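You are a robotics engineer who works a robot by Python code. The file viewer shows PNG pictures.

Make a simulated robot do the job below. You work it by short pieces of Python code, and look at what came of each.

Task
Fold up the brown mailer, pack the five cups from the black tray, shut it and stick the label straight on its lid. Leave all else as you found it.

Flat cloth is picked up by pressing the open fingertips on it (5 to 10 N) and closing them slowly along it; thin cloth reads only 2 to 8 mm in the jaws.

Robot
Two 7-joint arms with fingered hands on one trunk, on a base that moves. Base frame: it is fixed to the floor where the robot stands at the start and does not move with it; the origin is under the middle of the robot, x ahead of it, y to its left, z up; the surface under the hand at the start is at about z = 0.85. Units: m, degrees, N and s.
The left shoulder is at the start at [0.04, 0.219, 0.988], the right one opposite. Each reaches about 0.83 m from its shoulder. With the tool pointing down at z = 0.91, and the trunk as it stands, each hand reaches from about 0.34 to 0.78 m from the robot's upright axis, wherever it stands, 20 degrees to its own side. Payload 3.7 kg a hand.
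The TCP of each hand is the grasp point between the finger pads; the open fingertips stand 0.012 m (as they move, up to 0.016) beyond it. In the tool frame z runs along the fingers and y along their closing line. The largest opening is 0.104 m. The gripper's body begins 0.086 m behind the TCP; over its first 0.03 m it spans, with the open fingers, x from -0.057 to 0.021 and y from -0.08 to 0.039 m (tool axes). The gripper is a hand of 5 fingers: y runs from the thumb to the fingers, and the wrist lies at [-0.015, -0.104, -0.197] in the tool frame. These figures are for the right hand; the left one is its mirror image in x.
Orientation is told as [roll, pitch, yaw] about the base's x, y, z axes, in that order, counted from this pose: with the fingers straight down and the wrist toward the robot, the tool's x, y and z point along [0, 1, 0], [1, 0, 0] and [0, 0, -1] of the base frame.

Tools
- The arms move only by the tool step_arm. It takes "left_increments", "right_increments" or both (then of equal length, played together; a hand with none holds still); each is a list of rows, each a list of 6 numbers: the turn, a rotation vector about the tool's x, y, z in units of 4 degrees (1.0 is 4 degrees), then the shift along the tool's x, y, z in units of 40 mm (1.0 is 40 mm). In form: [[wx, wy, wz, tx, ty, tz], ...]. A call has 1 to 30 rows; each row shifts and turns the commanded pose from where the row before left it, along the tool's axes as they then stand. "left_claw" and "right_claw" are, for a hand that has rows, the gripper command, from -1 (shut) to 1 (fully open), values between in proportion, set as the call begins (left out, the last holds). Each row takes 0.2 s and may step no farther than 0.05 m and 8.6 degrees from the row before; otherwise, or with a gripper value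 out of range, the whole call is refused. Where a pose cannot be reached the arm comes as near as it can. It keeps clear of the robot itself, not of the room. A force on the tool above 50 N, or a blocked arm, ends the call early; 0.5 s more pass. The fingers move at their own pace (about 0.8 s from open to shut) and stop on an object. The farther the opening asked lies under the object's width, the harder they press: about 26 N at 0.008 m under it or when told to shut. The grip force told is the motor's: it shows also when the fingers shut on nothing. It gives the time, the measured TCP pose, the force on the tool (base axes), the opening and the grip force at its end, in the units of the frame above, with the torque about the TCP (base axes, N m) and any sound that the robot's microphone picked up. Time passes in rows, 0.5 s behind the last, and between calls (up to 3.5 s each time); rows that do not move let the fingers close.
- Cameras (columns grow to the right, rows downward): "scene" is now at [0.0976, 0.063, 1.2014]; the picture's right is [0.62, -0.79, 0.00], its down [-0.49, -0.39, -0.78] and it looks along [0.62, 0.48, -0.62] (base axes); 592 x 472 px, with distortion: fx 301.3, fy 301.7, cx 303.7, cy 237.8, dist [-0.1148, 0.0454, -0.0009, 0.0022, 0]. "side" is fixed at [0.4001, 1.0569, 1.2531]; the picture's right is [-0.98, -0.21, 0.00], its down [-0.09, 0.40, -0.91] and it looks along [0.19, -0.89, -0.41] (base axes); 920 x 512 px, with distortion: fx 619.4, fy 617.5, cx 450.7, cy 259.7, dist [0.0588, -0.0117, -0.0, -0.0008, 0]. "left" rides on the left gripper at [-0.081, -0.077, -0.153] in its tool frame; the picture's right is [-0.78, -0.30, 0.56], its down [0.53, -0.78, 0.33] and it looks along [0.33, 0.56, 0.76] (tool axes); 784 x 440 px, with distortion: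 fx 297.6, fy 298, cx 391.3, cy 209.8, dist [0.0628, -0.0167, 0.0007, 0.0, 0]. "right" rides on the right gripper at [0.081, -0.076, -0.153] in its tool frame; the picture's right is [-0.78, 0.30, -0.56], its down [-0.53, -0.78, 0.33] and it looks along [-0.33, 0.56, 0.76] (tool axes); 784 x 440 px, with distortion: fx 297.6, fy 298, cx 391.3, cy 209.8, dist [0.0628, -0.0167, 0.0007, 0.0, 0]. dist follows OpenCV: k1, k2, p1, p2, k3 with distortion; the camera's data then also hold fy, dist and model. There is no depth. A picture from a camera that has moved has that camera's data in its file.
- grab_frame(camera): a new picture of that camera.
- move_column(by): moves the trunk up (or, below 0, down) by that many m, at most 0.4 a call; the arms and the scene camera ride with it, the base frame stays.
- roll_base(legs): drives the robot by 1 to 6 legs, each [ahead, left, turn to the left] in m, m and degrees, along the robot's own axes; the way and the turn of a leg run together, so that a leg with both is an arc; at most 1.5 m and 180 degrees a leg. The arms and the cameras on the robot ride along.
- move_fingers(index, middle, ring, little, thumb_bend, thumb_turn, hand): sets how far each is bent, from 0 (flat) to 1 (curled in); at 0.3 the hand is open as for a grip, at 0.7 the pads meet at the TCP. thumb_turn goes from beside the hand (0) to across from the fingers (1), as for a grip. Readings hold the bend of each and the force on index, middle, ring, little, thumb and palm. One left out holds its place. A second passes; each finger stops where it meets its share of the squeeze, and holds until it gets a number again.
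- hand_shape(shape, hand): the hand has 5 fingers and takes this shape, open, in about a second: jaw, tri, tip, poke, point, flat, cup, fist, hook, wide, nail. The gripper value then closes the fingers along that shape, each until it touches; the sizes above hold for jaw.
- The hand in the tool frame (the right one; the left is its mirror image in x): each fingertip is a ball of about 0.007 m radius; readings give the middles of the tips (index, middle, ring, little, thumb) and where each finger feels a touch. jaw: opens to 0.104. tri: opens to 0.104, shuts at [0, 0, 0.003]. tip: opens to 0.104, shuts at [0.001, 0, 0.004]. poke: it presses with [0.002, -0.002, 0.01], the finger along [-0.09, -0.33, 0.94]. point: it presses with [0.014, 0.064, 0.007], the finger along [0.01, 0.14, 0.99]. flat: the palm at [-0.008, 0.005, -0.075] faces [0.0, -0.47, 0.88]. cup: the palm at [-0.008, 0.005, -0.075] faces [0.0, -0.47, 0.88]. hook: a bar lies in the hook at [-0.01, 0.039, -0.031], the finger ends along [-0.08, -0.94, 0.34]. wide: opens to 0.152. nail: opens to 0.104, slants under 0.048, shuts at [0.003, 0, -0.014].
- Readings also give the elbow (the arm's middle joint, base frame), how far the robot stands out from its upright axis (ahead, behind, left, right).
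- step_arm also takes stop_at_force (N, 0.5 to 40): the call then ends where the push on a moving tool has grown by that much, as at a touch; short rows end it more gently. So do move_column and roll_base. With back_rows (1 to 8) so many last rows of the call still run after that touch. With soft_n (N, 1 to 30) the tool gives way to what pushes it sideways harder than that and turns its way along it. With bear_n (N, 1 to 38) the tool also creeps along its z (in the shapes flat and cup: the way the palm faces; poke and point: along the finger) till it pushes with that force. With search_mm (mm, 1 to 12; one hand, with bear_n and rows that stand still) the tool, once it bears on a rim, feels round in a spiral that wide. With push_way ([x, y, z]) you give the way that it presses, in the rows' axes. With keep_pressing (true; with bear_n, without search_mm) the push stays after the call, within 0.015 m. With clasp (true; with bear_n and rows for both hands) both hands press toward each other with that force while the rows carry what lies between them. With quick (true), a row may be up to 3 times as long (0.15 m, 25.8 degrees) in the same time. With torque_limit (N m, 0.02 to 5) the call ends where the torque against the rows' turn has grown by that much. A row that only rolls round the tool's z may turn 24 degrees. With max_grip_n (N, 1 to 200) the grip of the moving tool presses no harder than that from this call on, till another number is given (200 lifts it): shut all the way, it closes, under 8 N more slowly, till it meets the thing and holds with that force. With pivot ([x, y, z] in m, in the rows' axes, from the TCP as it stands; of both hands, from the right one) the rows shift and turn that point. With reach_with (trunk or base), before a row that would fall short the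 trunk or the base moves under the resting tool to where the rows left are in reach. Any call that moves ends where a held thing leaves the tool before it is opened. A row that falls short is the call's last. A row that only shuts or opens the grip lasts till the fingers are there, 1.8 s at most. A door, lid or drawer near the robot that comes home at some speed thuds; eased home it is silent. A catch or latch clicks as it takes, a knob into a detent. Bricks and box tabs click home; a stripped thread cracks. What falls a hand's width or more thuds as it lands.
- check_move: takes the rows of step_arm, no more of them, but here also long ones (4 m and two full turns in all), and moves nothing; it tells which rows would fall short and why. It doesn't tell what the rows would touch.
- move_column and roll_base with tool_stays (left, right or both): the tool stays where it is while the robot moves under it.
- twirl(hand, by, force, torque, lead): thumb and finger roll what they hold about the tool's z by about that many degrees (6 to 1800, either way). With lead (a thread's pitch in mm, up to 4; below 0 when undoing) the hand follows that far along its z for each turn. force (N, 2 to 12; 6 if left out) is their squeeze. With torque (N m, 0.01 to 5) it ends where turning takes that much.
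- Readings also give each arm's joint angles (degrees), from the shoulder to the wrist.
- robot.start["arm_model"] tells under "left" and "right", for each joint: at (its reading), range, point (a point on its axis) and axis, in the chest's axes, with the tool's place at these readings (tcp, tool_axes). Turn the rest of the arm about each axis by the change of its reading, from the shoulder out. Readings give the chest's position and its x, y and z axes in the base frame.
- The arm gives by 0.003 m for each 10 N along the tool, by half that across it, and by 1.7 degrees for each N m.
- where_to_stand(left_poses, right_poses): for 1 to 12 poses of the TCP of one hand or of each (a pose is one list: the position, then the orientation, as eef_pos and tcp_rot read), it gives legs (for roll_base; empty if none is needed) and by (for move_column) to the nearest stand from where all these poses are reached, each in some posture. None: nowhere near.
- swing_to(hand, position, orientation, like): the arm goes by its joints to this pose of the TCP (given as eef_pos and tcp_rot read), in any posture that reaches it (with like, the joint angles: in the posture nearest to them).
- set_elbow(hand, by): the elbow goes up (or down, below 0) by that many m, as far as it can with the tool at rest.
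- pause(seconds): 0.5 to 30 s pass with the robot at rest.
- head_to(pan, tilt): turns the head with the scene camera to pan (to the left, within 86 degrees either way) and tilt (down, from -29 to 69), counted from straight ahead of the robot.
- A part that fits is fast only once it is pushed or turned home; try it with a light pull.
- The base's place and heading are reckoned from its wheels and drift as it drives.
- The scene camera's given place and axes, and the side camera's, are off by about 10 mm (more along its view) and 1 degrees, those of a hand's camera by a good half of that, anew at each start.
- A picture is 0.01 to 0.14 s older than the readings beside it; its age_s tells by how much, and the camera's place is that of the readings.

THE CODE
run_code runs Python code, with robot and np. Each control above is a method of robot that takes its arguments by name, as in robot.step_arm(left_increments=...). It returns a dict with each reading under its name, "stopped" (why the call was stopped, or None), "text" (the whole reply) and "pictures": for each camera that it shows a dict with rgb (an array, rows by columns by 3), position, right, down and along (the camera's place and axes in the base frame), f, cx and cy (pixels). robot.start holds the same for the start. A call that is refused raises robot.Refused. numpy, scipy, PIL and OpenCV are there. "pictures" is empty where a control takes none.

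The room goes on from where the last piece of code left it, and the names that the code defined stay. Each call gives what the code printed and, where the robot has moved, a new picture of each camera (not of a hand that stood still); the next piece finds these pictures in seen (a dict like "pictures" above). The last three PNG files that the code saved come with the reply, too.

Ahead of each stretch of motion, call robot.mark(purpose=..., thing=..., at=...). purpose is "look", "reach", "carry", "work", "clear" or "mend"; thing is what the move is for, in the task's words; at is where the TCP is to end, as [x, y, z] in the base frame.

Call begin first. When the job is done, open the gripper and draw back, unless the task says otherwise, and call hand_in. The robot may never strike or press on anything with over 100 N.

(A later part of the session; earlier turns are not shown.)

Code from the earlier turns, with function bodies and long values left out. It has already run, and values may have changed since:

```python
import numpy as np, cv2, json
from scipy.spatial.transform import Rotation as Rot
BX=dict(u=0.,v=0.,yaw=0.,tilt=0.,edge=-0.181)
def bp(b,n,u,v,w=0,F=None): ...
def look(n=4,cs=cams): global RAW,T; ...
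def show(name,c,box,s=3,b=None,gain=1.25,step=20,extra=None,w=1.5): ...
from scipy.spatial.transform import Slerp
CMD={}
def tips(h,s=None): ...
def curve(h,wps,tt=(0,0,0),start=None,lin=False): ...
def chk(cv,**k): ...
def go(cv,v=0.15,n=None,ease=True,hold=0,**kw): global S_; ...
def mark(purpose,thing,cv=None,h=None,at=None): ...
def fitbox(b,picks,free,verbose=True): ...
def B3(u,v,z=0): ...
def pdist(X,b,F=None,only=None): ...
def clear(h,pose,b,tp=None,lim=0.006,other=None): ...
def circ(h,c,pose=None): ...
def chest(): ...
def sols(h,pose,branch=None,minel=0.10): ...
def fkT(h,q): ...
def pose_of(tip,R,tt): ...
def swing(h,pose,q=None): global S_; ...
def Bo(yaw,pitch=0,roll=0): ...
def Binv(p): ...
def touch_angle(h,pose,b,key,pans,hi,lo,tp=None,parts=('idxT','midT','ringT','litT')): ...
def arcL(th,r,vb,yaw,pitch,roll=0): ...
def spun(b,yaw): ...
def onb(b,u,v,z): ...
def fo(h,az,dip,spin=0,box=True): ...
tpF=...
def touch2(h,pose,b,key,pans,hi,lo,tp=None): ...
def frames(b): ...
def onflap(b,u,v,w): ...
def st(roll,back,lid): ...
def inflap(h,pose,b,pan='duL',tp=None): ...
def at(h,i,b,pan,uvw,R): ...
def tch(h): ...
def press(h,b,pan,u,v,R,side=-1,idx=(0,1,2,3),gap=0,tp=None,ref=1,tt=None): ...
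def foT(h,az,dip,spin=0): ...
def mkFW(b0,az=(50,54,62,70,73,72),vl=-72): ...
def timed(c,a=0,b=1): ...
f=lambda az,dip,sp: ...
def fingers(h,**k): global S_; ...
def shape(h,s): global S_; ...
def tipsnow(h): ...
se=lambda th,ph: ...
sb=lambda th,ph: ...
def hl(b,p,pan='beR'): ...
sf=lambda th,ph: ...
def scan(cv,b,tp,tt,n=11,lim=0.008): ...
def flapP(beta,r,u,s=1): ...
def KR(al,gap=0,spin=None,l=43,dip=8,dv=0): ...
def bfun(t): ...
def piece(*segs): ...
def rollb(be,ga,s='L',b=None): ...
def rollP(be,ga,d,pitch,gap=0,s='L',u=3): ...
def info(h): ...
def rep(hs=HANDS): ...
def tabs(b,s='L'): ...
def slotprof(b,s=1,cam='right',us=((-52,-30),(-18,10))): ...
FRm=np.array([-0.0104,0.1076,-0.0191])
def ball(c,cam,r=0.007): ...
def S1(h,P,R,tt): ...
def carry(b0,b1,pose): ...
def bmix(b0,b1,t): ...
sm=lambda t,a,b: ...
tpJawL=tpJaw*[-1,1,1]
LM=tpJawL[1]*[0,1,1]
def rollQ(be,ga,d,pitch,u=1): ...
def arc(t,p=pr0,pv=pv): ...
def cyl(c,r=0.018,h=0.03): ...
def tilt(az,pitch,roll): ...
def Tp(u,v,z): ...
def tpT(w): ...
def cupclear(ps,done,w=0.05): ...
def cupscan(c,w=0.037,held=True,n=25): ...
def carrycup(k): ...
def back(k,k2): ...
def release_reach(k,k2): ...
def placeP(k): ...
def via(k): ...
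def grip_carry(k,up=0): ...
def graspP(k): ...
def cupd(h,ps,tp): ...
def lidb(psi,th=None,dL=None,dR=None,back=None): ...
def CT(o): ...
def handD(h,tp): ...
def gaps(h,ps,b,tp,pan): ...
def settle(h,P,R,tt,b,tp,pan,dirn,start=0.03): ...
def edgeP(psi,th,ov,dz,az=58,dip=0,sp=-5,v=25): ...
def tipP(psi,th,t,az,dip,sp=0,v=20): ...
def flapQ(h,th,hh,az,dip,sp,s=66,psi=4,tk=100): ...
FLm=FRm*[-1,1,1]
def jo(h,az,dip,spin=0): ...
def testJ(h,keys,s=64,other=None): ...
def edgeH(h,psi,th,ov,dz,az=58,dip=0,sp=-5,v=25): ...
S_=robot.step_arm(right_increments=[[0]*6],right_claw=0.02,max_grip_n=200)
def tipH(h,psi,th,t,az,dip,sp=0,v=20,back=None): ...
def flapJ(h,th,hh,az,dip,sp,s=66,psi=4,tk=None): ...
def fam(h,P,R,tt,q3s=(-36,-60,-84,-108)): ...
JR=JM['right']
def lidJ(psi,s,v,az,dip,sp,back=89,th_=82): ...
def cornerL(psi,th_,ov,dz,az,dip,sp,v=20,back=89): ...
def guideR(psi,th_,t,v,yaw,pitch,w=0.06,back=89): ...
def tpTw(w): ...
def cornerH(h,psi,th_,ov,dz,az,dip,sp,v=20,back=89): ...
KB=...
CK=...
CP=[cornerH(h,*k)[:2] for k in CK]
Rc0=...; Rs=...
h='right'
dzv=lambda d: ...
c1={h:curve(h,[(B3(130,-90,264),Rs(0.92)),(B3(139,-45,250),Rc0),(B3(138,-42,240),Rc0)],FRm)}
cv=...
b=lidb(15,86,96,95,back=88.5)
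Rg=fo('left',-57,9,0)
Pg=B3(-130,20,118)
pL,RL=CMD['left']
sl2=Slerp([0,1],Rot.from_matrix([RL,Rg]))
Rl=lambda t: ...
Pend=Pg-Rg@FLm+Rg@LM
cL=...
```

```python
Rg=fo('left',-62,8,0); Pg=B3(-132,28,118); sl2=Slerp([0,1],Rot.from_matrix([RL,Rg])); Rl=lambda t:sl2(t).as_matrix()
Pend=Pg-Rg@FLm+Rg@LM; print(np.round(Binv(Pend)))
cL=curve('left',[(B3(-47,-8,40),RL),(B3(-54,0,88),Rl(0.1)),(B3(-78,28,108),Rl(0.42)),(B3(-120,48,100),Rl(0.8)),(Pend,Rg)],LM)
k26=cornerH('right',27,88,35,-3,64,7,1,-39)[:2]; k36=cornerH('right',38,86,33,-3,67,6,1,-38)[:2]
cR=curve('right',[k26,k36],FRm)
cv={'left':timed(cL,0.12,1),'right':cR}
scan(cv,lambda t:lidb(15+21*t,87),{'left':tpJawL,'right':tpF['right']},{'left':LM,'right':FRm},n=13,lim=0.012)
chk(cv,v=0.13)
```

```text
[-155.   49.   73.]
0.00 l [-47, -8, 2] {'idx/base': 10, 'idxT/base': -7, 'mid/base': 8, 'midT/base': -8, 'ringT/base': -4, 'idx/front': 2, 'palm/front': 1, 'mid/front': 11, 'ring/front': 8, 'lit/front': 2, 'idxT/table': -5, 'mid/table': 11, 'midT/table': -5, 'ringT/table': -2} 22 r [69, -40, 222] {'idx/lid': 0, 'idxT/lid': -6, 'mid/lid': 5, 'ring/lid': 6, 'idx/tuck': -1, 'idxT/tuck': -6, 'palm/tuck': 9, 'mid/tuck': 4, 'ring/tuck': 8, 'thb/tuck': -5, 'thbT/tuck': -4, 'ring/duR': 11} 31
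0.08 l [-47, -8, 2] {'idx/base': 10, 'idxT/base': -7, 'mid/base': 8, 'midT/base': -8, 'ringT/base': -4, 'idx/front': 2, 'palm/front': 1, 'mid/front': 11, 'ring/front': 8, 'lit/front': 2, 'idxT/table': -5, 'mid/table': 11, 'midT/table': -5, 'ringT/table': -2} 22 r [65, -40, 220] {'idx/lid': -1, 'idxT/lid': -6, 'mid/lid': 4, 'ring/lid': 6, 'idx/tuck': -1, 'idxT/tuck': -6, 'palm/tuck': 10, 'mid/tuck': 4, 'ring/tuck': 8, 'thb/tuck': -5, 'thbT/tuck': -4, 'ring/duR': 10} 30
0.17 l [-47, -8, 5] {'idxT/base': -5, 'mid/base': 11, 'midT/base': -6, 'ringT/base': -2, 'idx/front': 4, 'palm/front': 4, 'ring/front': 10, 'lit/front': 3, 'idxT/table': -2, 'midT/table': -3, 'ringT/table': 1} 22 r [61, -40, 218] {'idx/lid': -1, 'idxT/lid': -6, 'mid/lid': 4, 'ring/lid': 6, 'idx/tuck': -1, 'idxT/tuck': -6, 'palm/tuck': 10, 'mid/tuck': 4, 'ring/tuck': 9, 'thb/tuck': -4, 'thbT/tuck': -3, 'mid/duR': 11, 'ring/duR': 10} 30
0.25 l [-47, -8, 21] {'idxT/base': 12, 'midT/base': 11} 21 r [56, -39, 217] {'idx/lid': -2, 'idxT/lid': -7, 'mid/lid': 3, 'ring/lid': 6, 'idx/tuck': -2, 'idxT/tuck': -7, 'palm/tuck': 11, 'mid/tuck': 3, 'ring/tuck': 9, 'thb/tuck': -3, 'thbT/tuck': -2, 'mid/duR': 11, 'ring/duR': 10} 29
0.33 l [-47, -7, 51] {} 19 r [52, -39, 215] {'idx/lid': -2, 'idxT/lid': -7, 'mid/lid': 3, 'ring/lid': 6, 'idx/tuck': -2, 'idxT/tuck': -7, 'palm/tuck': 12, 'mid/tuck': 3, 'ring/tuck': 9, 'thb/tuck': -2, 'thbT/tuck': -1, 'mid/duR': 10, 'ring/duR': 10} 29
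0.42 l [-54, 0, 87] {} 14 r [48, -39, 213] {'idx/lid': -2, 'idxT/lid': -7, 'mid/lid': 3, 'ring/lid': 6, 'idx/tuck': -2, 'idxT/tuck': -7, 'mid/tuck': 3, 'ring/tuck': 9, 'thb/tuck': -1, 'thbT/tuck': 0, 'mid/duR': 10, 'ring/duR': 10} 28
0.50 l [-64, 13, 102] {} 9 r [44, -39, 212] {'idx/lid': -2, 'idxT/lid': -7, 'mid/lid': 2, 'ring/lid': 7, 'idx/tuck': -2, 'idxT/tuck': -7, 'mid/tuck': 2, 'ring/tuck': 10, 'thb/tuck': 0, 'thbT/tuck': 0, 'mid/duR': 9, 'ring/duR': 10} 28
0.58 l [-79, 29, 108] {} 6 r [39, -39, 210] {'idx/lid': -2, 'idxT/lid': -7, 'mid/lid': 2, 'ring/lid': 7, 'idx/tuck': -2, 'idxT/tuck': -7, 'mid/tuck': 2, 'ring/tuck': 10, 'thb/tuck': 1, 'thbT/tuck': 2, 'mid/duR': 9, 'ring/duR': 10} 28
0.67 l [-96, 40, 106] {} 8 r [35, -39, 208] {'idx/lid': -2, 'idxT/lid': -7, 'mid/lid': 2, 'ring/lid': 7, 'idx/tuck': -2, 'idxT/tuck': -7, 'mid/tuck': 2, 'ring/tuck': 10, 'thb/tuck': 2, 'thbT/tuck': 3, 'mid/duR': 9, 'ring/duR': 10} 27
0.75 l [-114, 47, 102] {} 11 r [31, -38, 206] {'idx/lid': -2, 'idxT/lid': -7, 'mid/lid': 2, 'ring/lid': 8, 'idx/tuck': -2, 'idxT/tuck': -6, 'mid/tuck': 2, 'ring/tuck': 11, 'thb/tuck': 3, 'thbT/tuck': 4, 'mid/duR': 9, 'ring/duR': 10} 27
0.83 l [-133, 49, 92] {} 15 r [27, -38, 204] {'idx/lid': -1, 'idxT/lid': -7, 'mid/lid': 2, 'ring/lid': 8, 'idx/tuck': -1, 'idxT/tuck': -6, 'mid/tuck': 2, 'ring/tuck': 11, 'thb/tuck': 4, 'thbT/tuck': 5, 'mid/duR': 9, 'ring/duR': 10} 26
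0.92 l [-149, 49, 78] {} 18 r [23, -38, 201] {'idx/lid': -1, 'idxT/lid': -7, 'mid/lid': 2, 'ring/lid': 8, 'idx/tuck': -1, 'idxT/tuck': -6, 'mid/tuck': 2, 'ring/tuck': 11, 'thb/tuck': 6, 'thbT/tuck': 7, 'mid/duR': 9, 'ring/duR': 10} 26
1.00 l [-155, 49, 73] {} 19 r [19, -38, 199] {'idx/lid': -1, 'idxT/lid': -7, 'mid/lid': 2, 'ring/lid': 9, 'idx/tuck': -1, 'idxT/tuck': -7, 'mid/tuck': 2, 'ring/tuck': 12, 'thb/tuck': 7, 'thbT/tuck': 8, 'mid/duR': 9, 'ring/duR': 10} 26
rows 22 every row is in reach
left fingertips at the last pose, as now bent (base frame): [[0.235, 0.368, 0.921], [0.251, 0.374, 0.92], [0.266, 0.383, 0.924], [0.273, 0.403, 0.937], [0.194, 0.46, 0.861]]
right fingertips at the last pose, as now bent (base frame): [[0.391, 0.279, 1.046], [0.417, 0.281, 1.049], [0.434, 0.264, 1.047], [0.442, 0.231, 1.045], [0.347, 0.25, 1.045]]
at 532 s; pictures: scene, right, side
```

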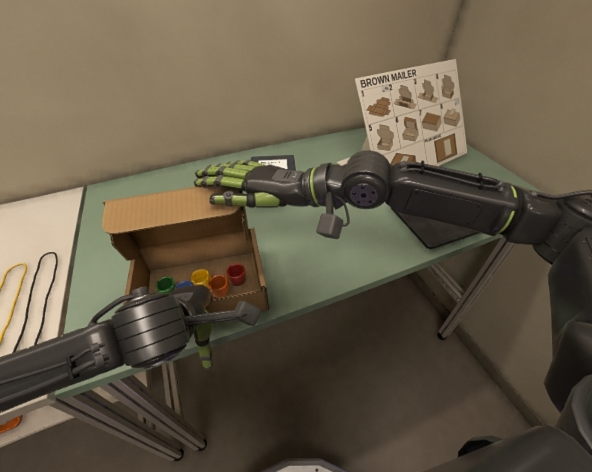

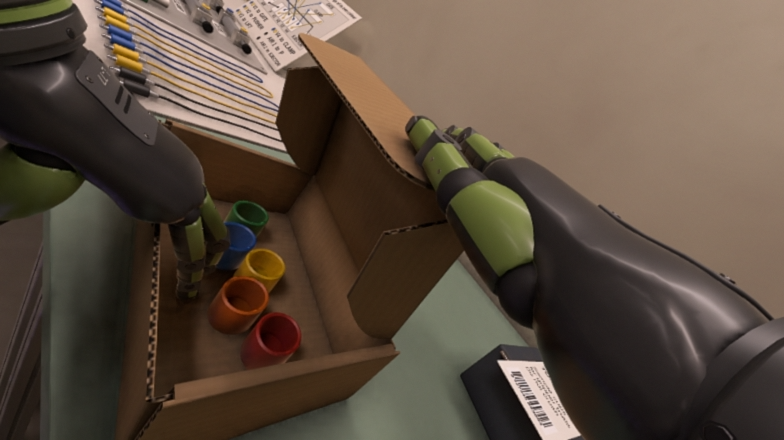

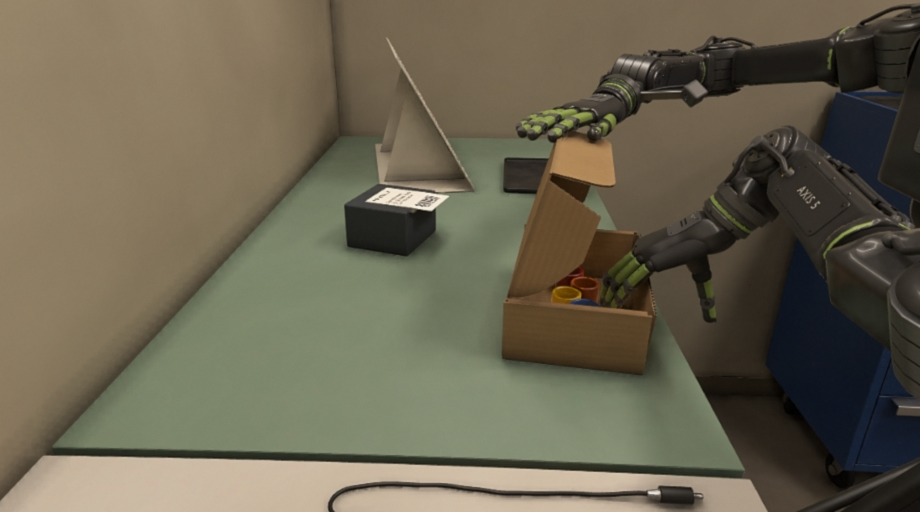

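```python
k26=cornerH('right',27,88,38,-2,64,7,1,-39)[:2]; k36=cornerH('right',38,86,37,-2,67,6,1,-38)[:2]
cv={'left':timed(cL,0.12,1),'right':curve('right',[k26,k36],FRm)}
mark('work','lid of the brown mailer',cv,'right')
go(cv,v=0.13); info('right')
if not S_['stopped']: shape('left','flat')
look(4); b=lidb(35,87,back=89); show('a.png','side',(440,100,740,400),3.3,b=b,step=20); show('c.png','right',(0,0,600,440),2,b=b,step=50); show('b.png','left',(200,0,784,440),2,b=b,step=50)
```

```text
t 538.0 stopped: None {}
  left tcp [-230.9  110.    42.7] err [-2.2 -0.5 -2.1] 0.7deg F [-0.4  0.3 -0.7] ff [0.0, 0.0, 0.0, 0.1, 0.1, 0.0] open 0.0951 q [41, 77, -68, 126, 134, -22, -74] elb z 0.24
  right tcp [-102.1 -111.   120.1] err [0.  1.7 0.9] 0.3deg F [-0.9  0.9  2.9] ff [2.2, 0.0, 0.0, 0.0, 0.0, 0.0] open 0.0957 q [65, 62, -74, 117, 88, -18, -11] elb z 0.24
[[0.0108, 0.0961, -0.0245], [-0.0112, 0.106, -0.0204], [-0.0335, 0.0977, -0.0242], [-0.0539, 0.0747, -0.0367], [0.0399, 0.0561, -0.0473]] [0.01, 0.01, 0.0, 0.01, 0.7, 0.0] grip 0.0
[[-2.0, -40.0, 195.0], [23.0, -39.0, 196.0], [40.0, -56.0, 194.0], [48.0, -88.0, 191.0], [-47.0, -71.0, 192.0]] [[0.0132, 0.0793, -0.0339], None, None, None, None] {}
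t 539.1 stopped: None {}
  left tcp [-231.   110.    42.8] err [-2.3 -0.5 -2. ] 0.8deg F [ 0.1  0.5 -0.6] ff [0.0, 0.0, 0.0, 0.0, 0.1, 0.0] open 0.0 q [41, 77, -68, 126, 134, -22, -74] elb z 0.24
[[-0.0122, 0.0924, -0.0192], [0.0102, 0.1034, -0.016], [0.032, 0.0968, -0.0222], [0.053, 0.0728, -0.0331], [-0.0481, 0.0522, -0.0451]] [0.02, 0.03, 0.01, 0.05, 0.32, 0.09]
at 539 s; pictures: scene, right, left, side, a.png, c.png, b.png
```

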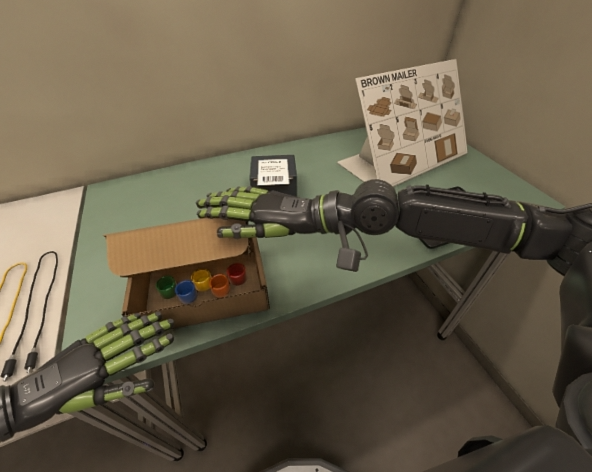

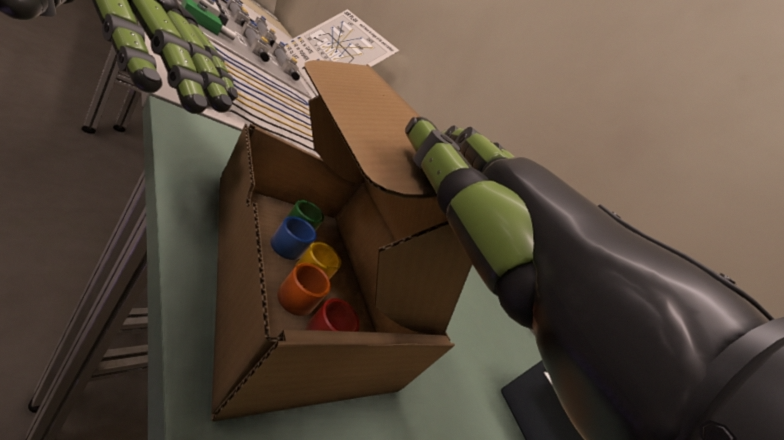

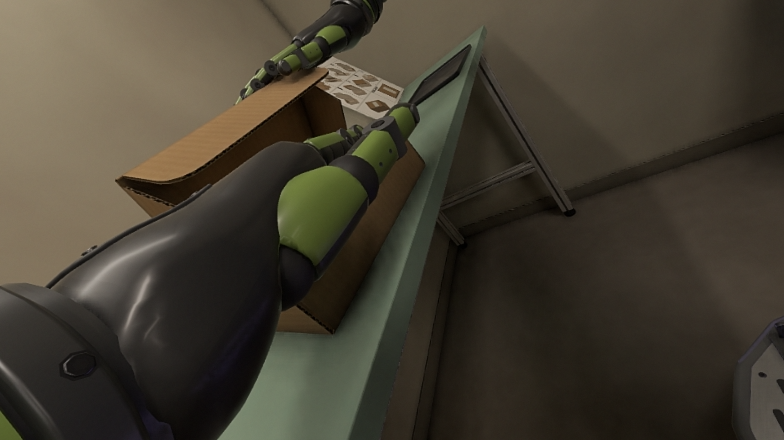

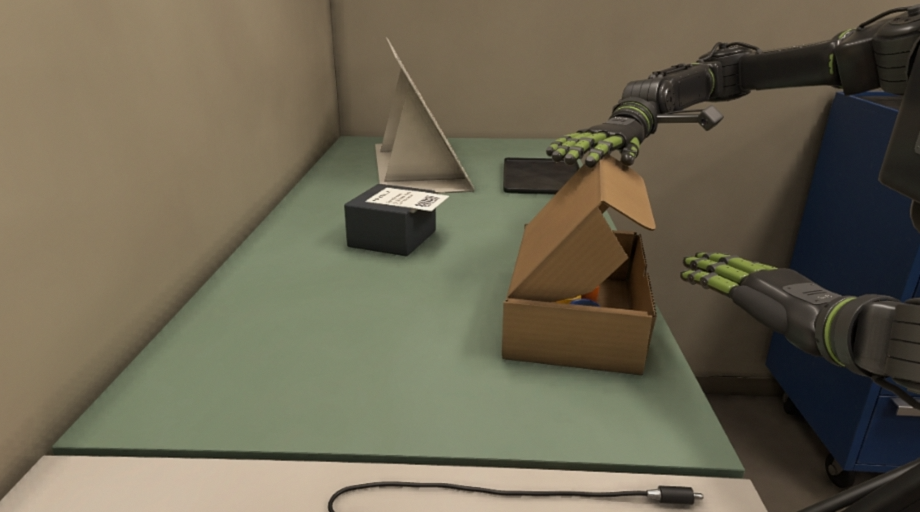

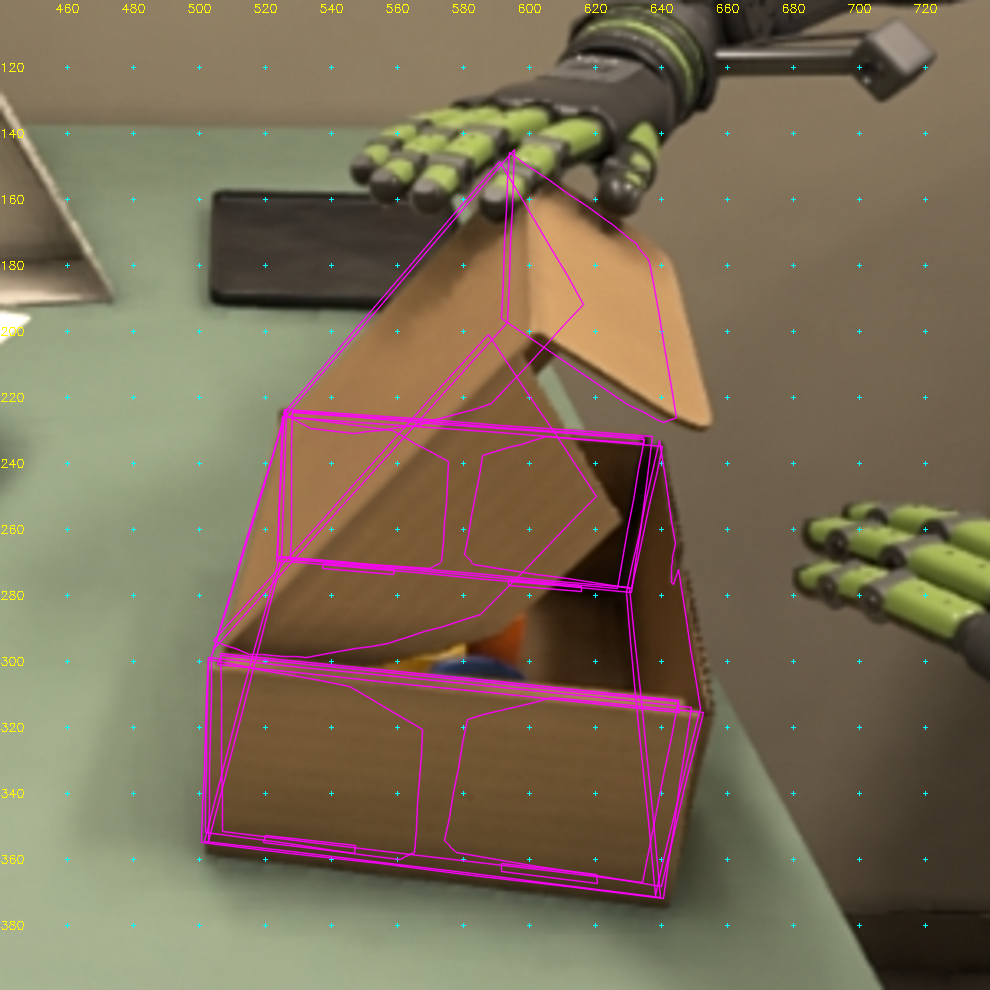

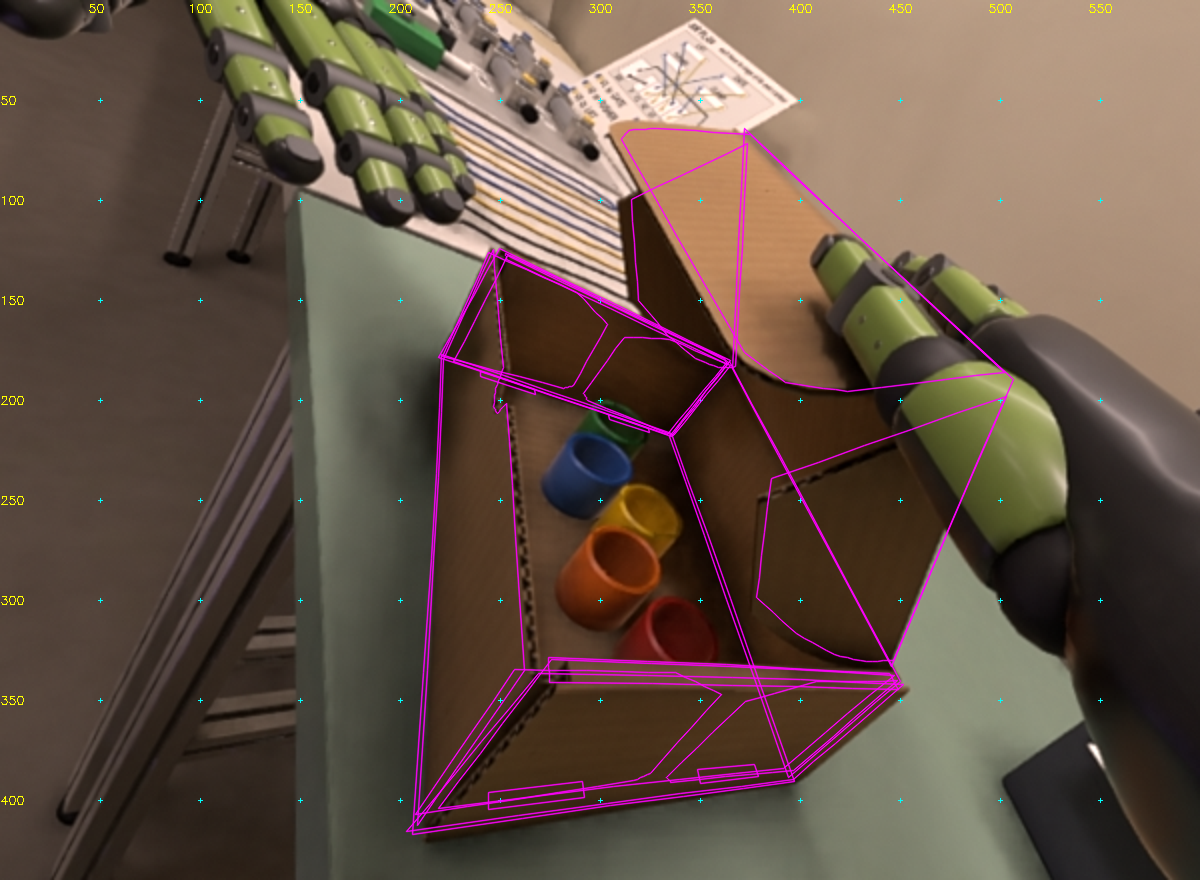

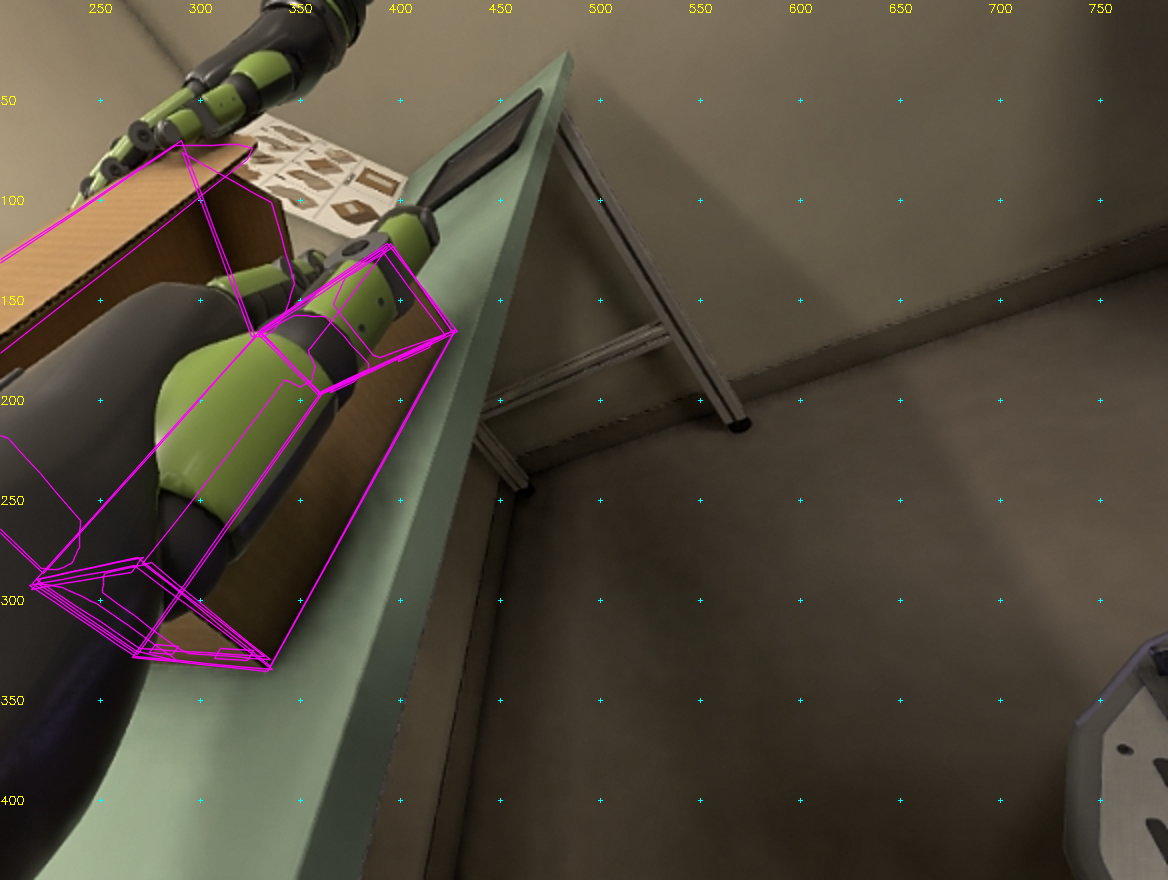

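```python
b=lidb(39,81,back=89)
fitbox(b,[('side','tuck',302,106,-1.5,(603,200.5)),('side','tuck',368,92,-1.5,(654.5,227)),('side','duL',272,175,0,(627.5,257.5)),('right','duR',272,-175,0,(379,249)),('right','tuck',366,98,0,(305,63)),('side','outL',-78,120.7,-1.5,(642.5,373)),('side','outL',78,120.7,-1.5,(501.5,357.5)),('right','outR',-78,-120.7,-1.5,(213,420)),('right','outR',78,-120.7,-1.5,(399,391.5)),('right','front',-150,118,0,(246,126)),('right','front',-150,-118,0,(267,336)),('side','front',-150,118,0,(654.5,317))],['u','v','yaw','lid','tuck','duL','duR','front'])
print('psi',b['lid']+b['back']-90); BX.update(b)
GK=[(55,81,52,56,8,0,-25),(58,94,50,54,8,0,-25),(61,106,47,53,8,0,-25)]
GP=[]
for k in GK:
    P,R,b=tipH('left',*k,back=89); ps=(P-R@FLm,R); GP.append((P,R))
    PR,RR,_=cornerH('right',k[0],k[1],34,0,71,6,0,-35)
    print(k[:2],np.round(Binv(P)).astype(int).tolist(),{a:(float(v[0]),v[1][0]-302,v[1][1]) for a,v in gaps('left',ps,b,tpF['left'],'tuck')[1].items() if v[0]<5},{a:c for a,c in clear('left',ps,b,tpF['left'],lim=0.015,other=('right',(PR-RR@FRm,RR),tpF['right'])).items() if not a.endswith('tuck')},S1('left',P,R,FLm),'tip',np.round(Binv(bp(b,'tuck',370,0,-1.5))).tolist(),'R',np.round(Binv(PR)).tolist())
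print('wall top inner',np.round(Binv(bp(BX,'front',-150,50,1.5)),1), 'right now',np.round(Binv(CMD['right'][0]+CMD['right'][1]@FRm)))
```

```text
{'u': -0.0649, 'v': -0.0103, 'yaw': -7.7316, 'lid': 39.2252, 'tuck': 82.1744, 'duL': 96.5554, 'duR': 97.8515, 'front': 85.7728} [-2.5 -1.3 -1.4  1.4 -3.3  0.3 -0.2  0.  -3.2 -2.  -0.6  0.2 -0.5  0.3
 -1.6  1.   0.3 -2.8 -2.7 -2.9  0.6  0.1 -0.2 -2.7]
psi 38.22520182945732
(55, 81) [-96, 25, 139] {'lit': (-0.0, 42, 81), 'ring': (2.3, 45, 47)} {} [(16, [81, 75, -108, 128, 145, -7, -77])] tip [-93.0, -0.0, 114.0] R [-11.0, -35.0, 170.0]
(58, 94) [-92, 25, 121] {'lit': (0.0, 45, 82), 'ring': (1.9, 46, 48)} {} [(16, [88, 72, -120, 128, -139, -4, -153])] tip [-83.0, 0.0, 96.0] R [-15.0, -35.0, 163.0]
(61, 106) [-85, 25, 107] {'lit': (-0.0, 45, 82), 'ring': (1.6, 46, 48)} {} [(18, [65, 72, -96, 126, 126, -3, -62])] tip [-70.0, 0.0, 82.0] R [-19.0, -35.0, 157.0]
wall top inner [-80.9  50.   74.2] right now [ 20. -40. 195.]
at 539 s; pictures: none, as the robot has not moved
```

```python
RK=[cornerH('right',*k)[:2] for k in [(47,82,36,-2,69,6,0,-37),(55,82,35,-1,70,6,0,-36),(58,94,34,-1,71,6,0,-35),(61,106,34,-1,71,6,0,-35)]]
cR1=curve('right',RK[:2],FRm); cL1=curve('left',[(B3(-120,27,134),None),(B3(-104,25,139),GP[0][1])],FLm)
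cR2=curve('right',RK[2:],FRm,start=cR1[0](1)); cL2=curve('left',[(B3(-96,25,134),GP[0][1])]+GP[1:],FLm,start=cL1[0](1))
cv={'right':piece((cR1,0,0.5),(cR2,0.5,1)),'left':piece((cL1,0,0.5),(cL2,0.5,1))}
mark('work','tuck flap of the brown mailer',cv,'left')
go(cv,n=12,ease=False,hold=1); info('left'); info('right')
look(4); b=lidb(61,106,back=89); show('a.png','side',(480,160,740,400),4,b=b,step=20); show('c.png','right',(100,40,600,440),2.2,b=b,step=50); show('b.png','scene',(80,180,320,360),4,b=b,step=20)
```

```text
t 542.9 stopped: None {}
  left tcp [-196.5   89.9   33. ] err [-1.9 -1.7 -1. ] 0.5deg F [-0.3 -0.2  1.4] ff [0.0, 0.1, 0.0, 0.9, 0.0, 0.0] open 0.0 q [56, 72, -86, 126, 102, -6, -39] elb z 0.24
  right tcp [-132.  -109.    80.6] err [ 1.6 -1.2  0.8] 0.2deg F [-0.7 -0.1  0.9] ff [0.4, 0.1, 0.1, 0.0, 0.0, 0.1] open 0.0002 q [56, 63, -72, 118, 102, -17, -33] elb z 0.22
[[-0.0114, 0.0932, -0.0207], [0.0093, 0.106, -0.0193], [0.0318, 0.0971, -0.024], [0.055, 0.0733, -0.0345], [-0.0412, 0.0572, -0.0473]] [0.01, 0.0, 0.0, 0.01, 0.32, 0.0] grip 0.1
[[-112.0, 20.0, 100.0], [-88.0, 23.0, 105.0], [-76.0, 45.0, 104.0], [-73.0, 79.0, 101.0], [-162.0, 38.0, 104.0]] [None, None, None, [0.0584, 0.0755, -0.0304], None] {}
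[[0.0122, 0.0954, -0.0251], [-0.0112, 0.106, -0.0204], [-0.0335, 0.0977, -0.0242], [-0.0539, 0.0747, -0.0367], [0.0399, 0.0561, -0.0473]] [0.0, 0.01, 0.0, 0.01, 0.7, 0.0] grip 0.0
[[-43.0, -41.0, 155.0], [-18.0, -38.0, 157.0], [1.0, -54.0, 155.0], [11.0, -85.0, 153.0], [-84.0, -75.0, 151.0]] None {}
at 543 s; pictures: scene, right, left, side, a.png, c.png, b.png
```

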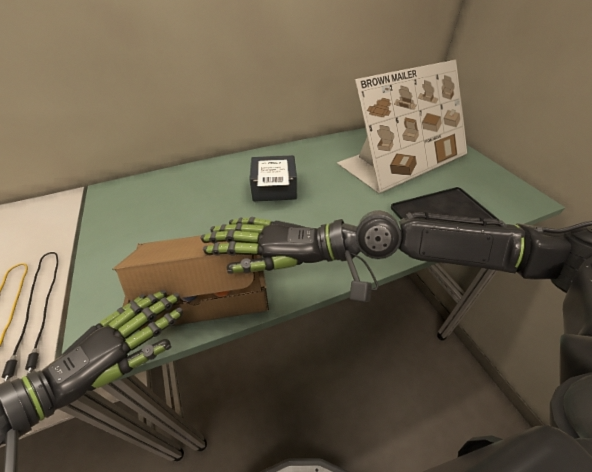

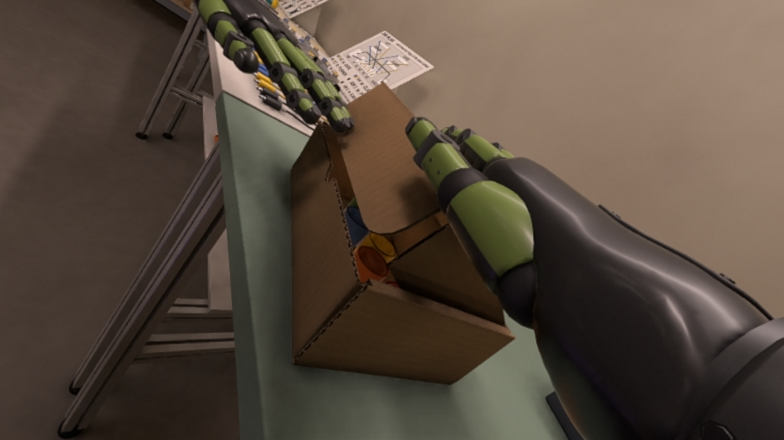

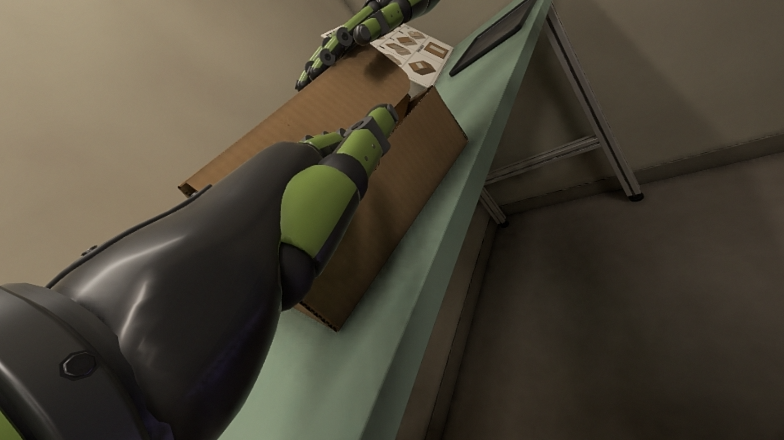

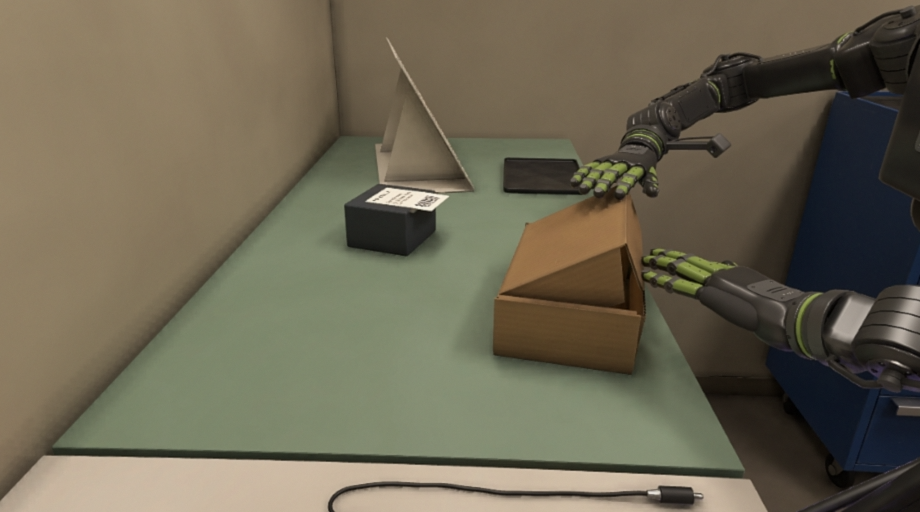

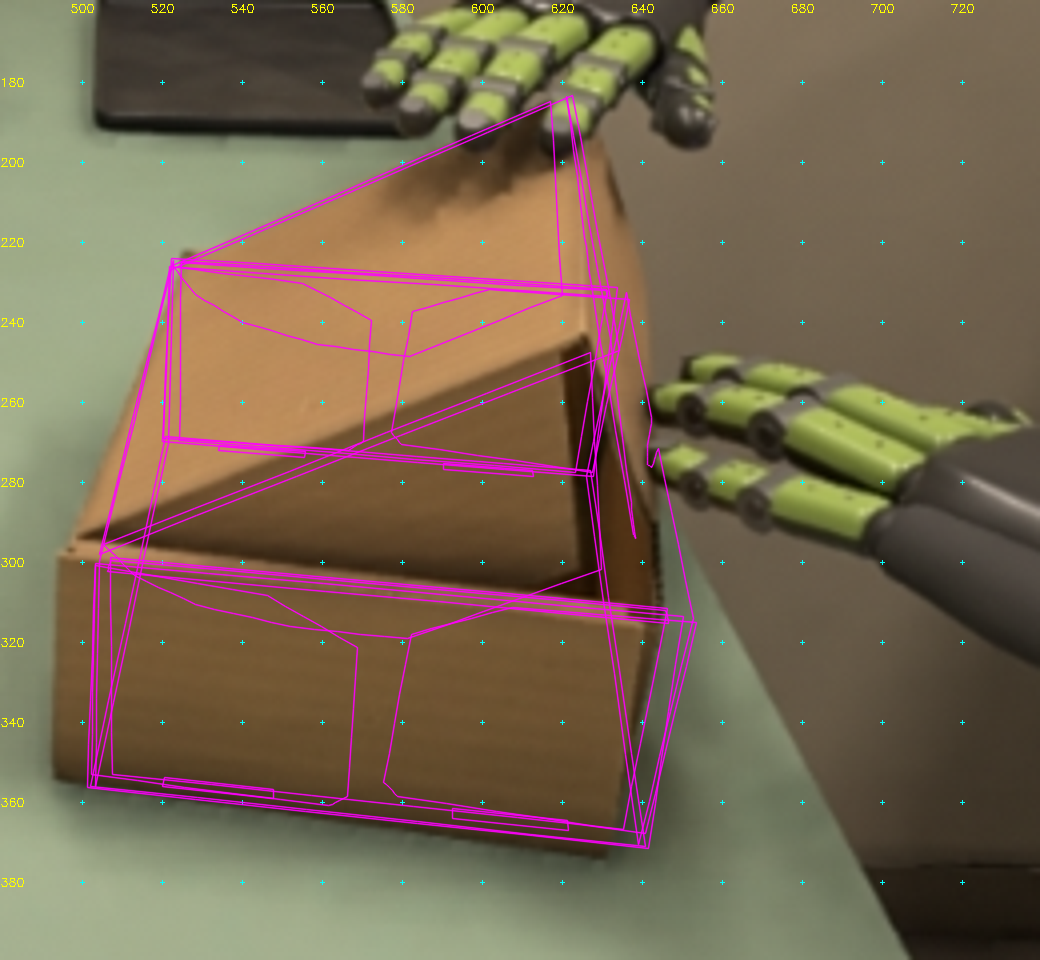

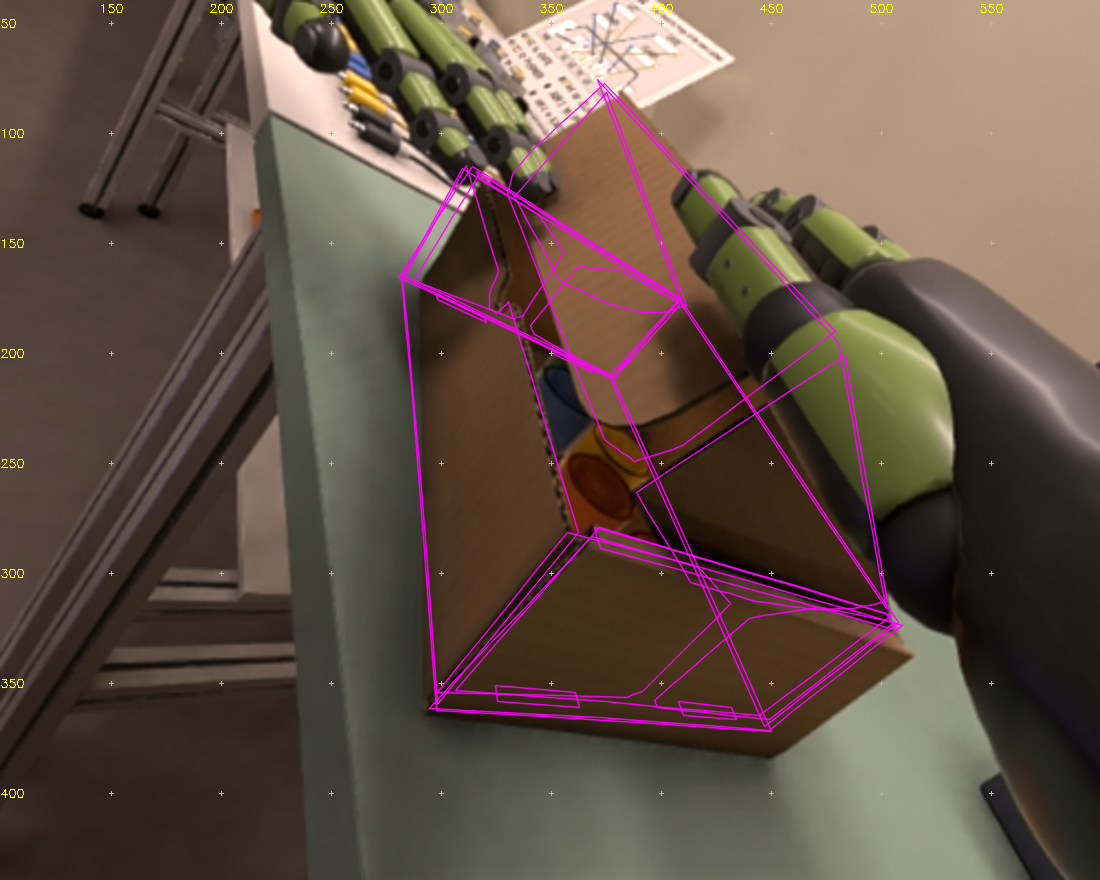

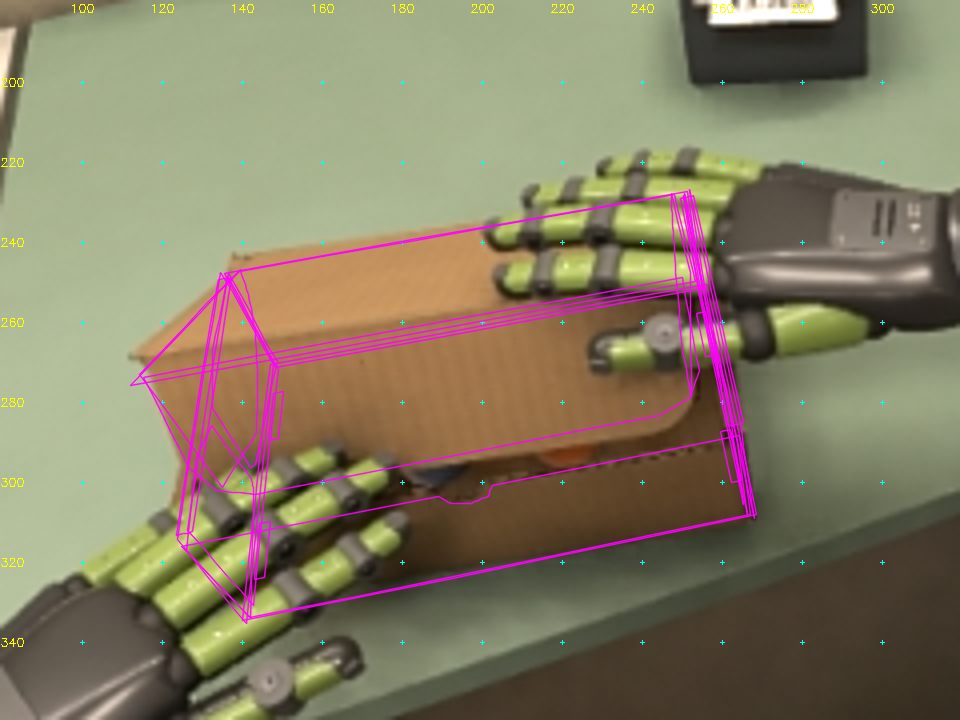

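```python
look(8)
b=lidb(60,97,back=89); b['yaw']=-11.5; b['u']=-0.062
pk=[('side','tuck',302,106,-1.5,(626,243.5)),('side','outL',-78,120.7,-1.5,(630.5,373.5)),('side','outL',78,120.7,-1.5,(493,354)),('side','outL',78,194.7,-1.5,(494,297)),('right','outR',-78,-120.7,-1.5,(294,364)),('right','outR',78,-120.7,-1.5,(451,383)),('right','outR',78,-194.7,-1.5,(514,338)),('right','front',-150,118,0,(322,123)),('right','front',-150,-118,0,(358,281)),('right','lid',302,111,-1.5,(383,82)),('scene','lid',302,111,0,(112,268.5)),('scene','outL',78,194.7,-1.5,(137.5,243)),('scene','outR',-78,-120.7,-1.5,(267.5,310.5)),('right','tuck',370,-86,0,(370,231)),('scene','tuck',370,-86,0,(244,287.5))]
fitbox(b,pk,['u','v','yaw','lid','tuck','duR','front','back'])
print('psi',b['lid']+b['back']-90); BX.update(b)
print('tip',np.round(Binv(bp(b,'tuck',370,0,-1.5)),1),'wall',np.round(Binv(bp(b,'front',-150,50,1.5)),1))
print(np.round(Binv(tips('left'))).tolist(),np.round(Binv(tips('right'))).tolist())
show('a.png','side',(480,200,700,390),5,b=b,step=20); show('c.png','right',(270,60,530,400),3.3,b=b,step=20); show('b.png','left',(280,20,500,200),5,b=b,step=20)
```

```text
{'u': -0.0609, 'v': -0.014, 'yaw': -11.0091, 'lid': 61.6839, 'tuck': 101.7549, 'duR': 130.2997, 'front': 87.7678, 'back': 88.7918} [-2.5 -1.8  0.5 -0.9 -0.9 -0.9 -0.2  0.4 -2.8 -0.4  1.7  0.3  2.2 -3.
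 -1.  -2.4  2.3 -2.2 -0.5 -1.6  1.   0.1  0.3  0.2  1.5 -0.6 -1.1  0.4
  0.  -2.2]
psi 60.4757550562567
tip [-74.7  -0.   85.1] wall [-78.3  50.   74.3]
[[-117.0, 17.0, 100.0], [-94.0, 21.0, 105.0], [-83.0, 43.0, 104.0], [-82.0, 78.0, 101.0], [-169.0, 32.0, 104.0]] [[-46.0, -41.0, 155.0], [-20.0, -36.0, 157.0], [-1.0, -51.0, 155.0], [12.0, -81.0, 153.0], [-84.0, -77.0, 151.0]]
at 543 s; pictures: a.png, c.png, b.png
```

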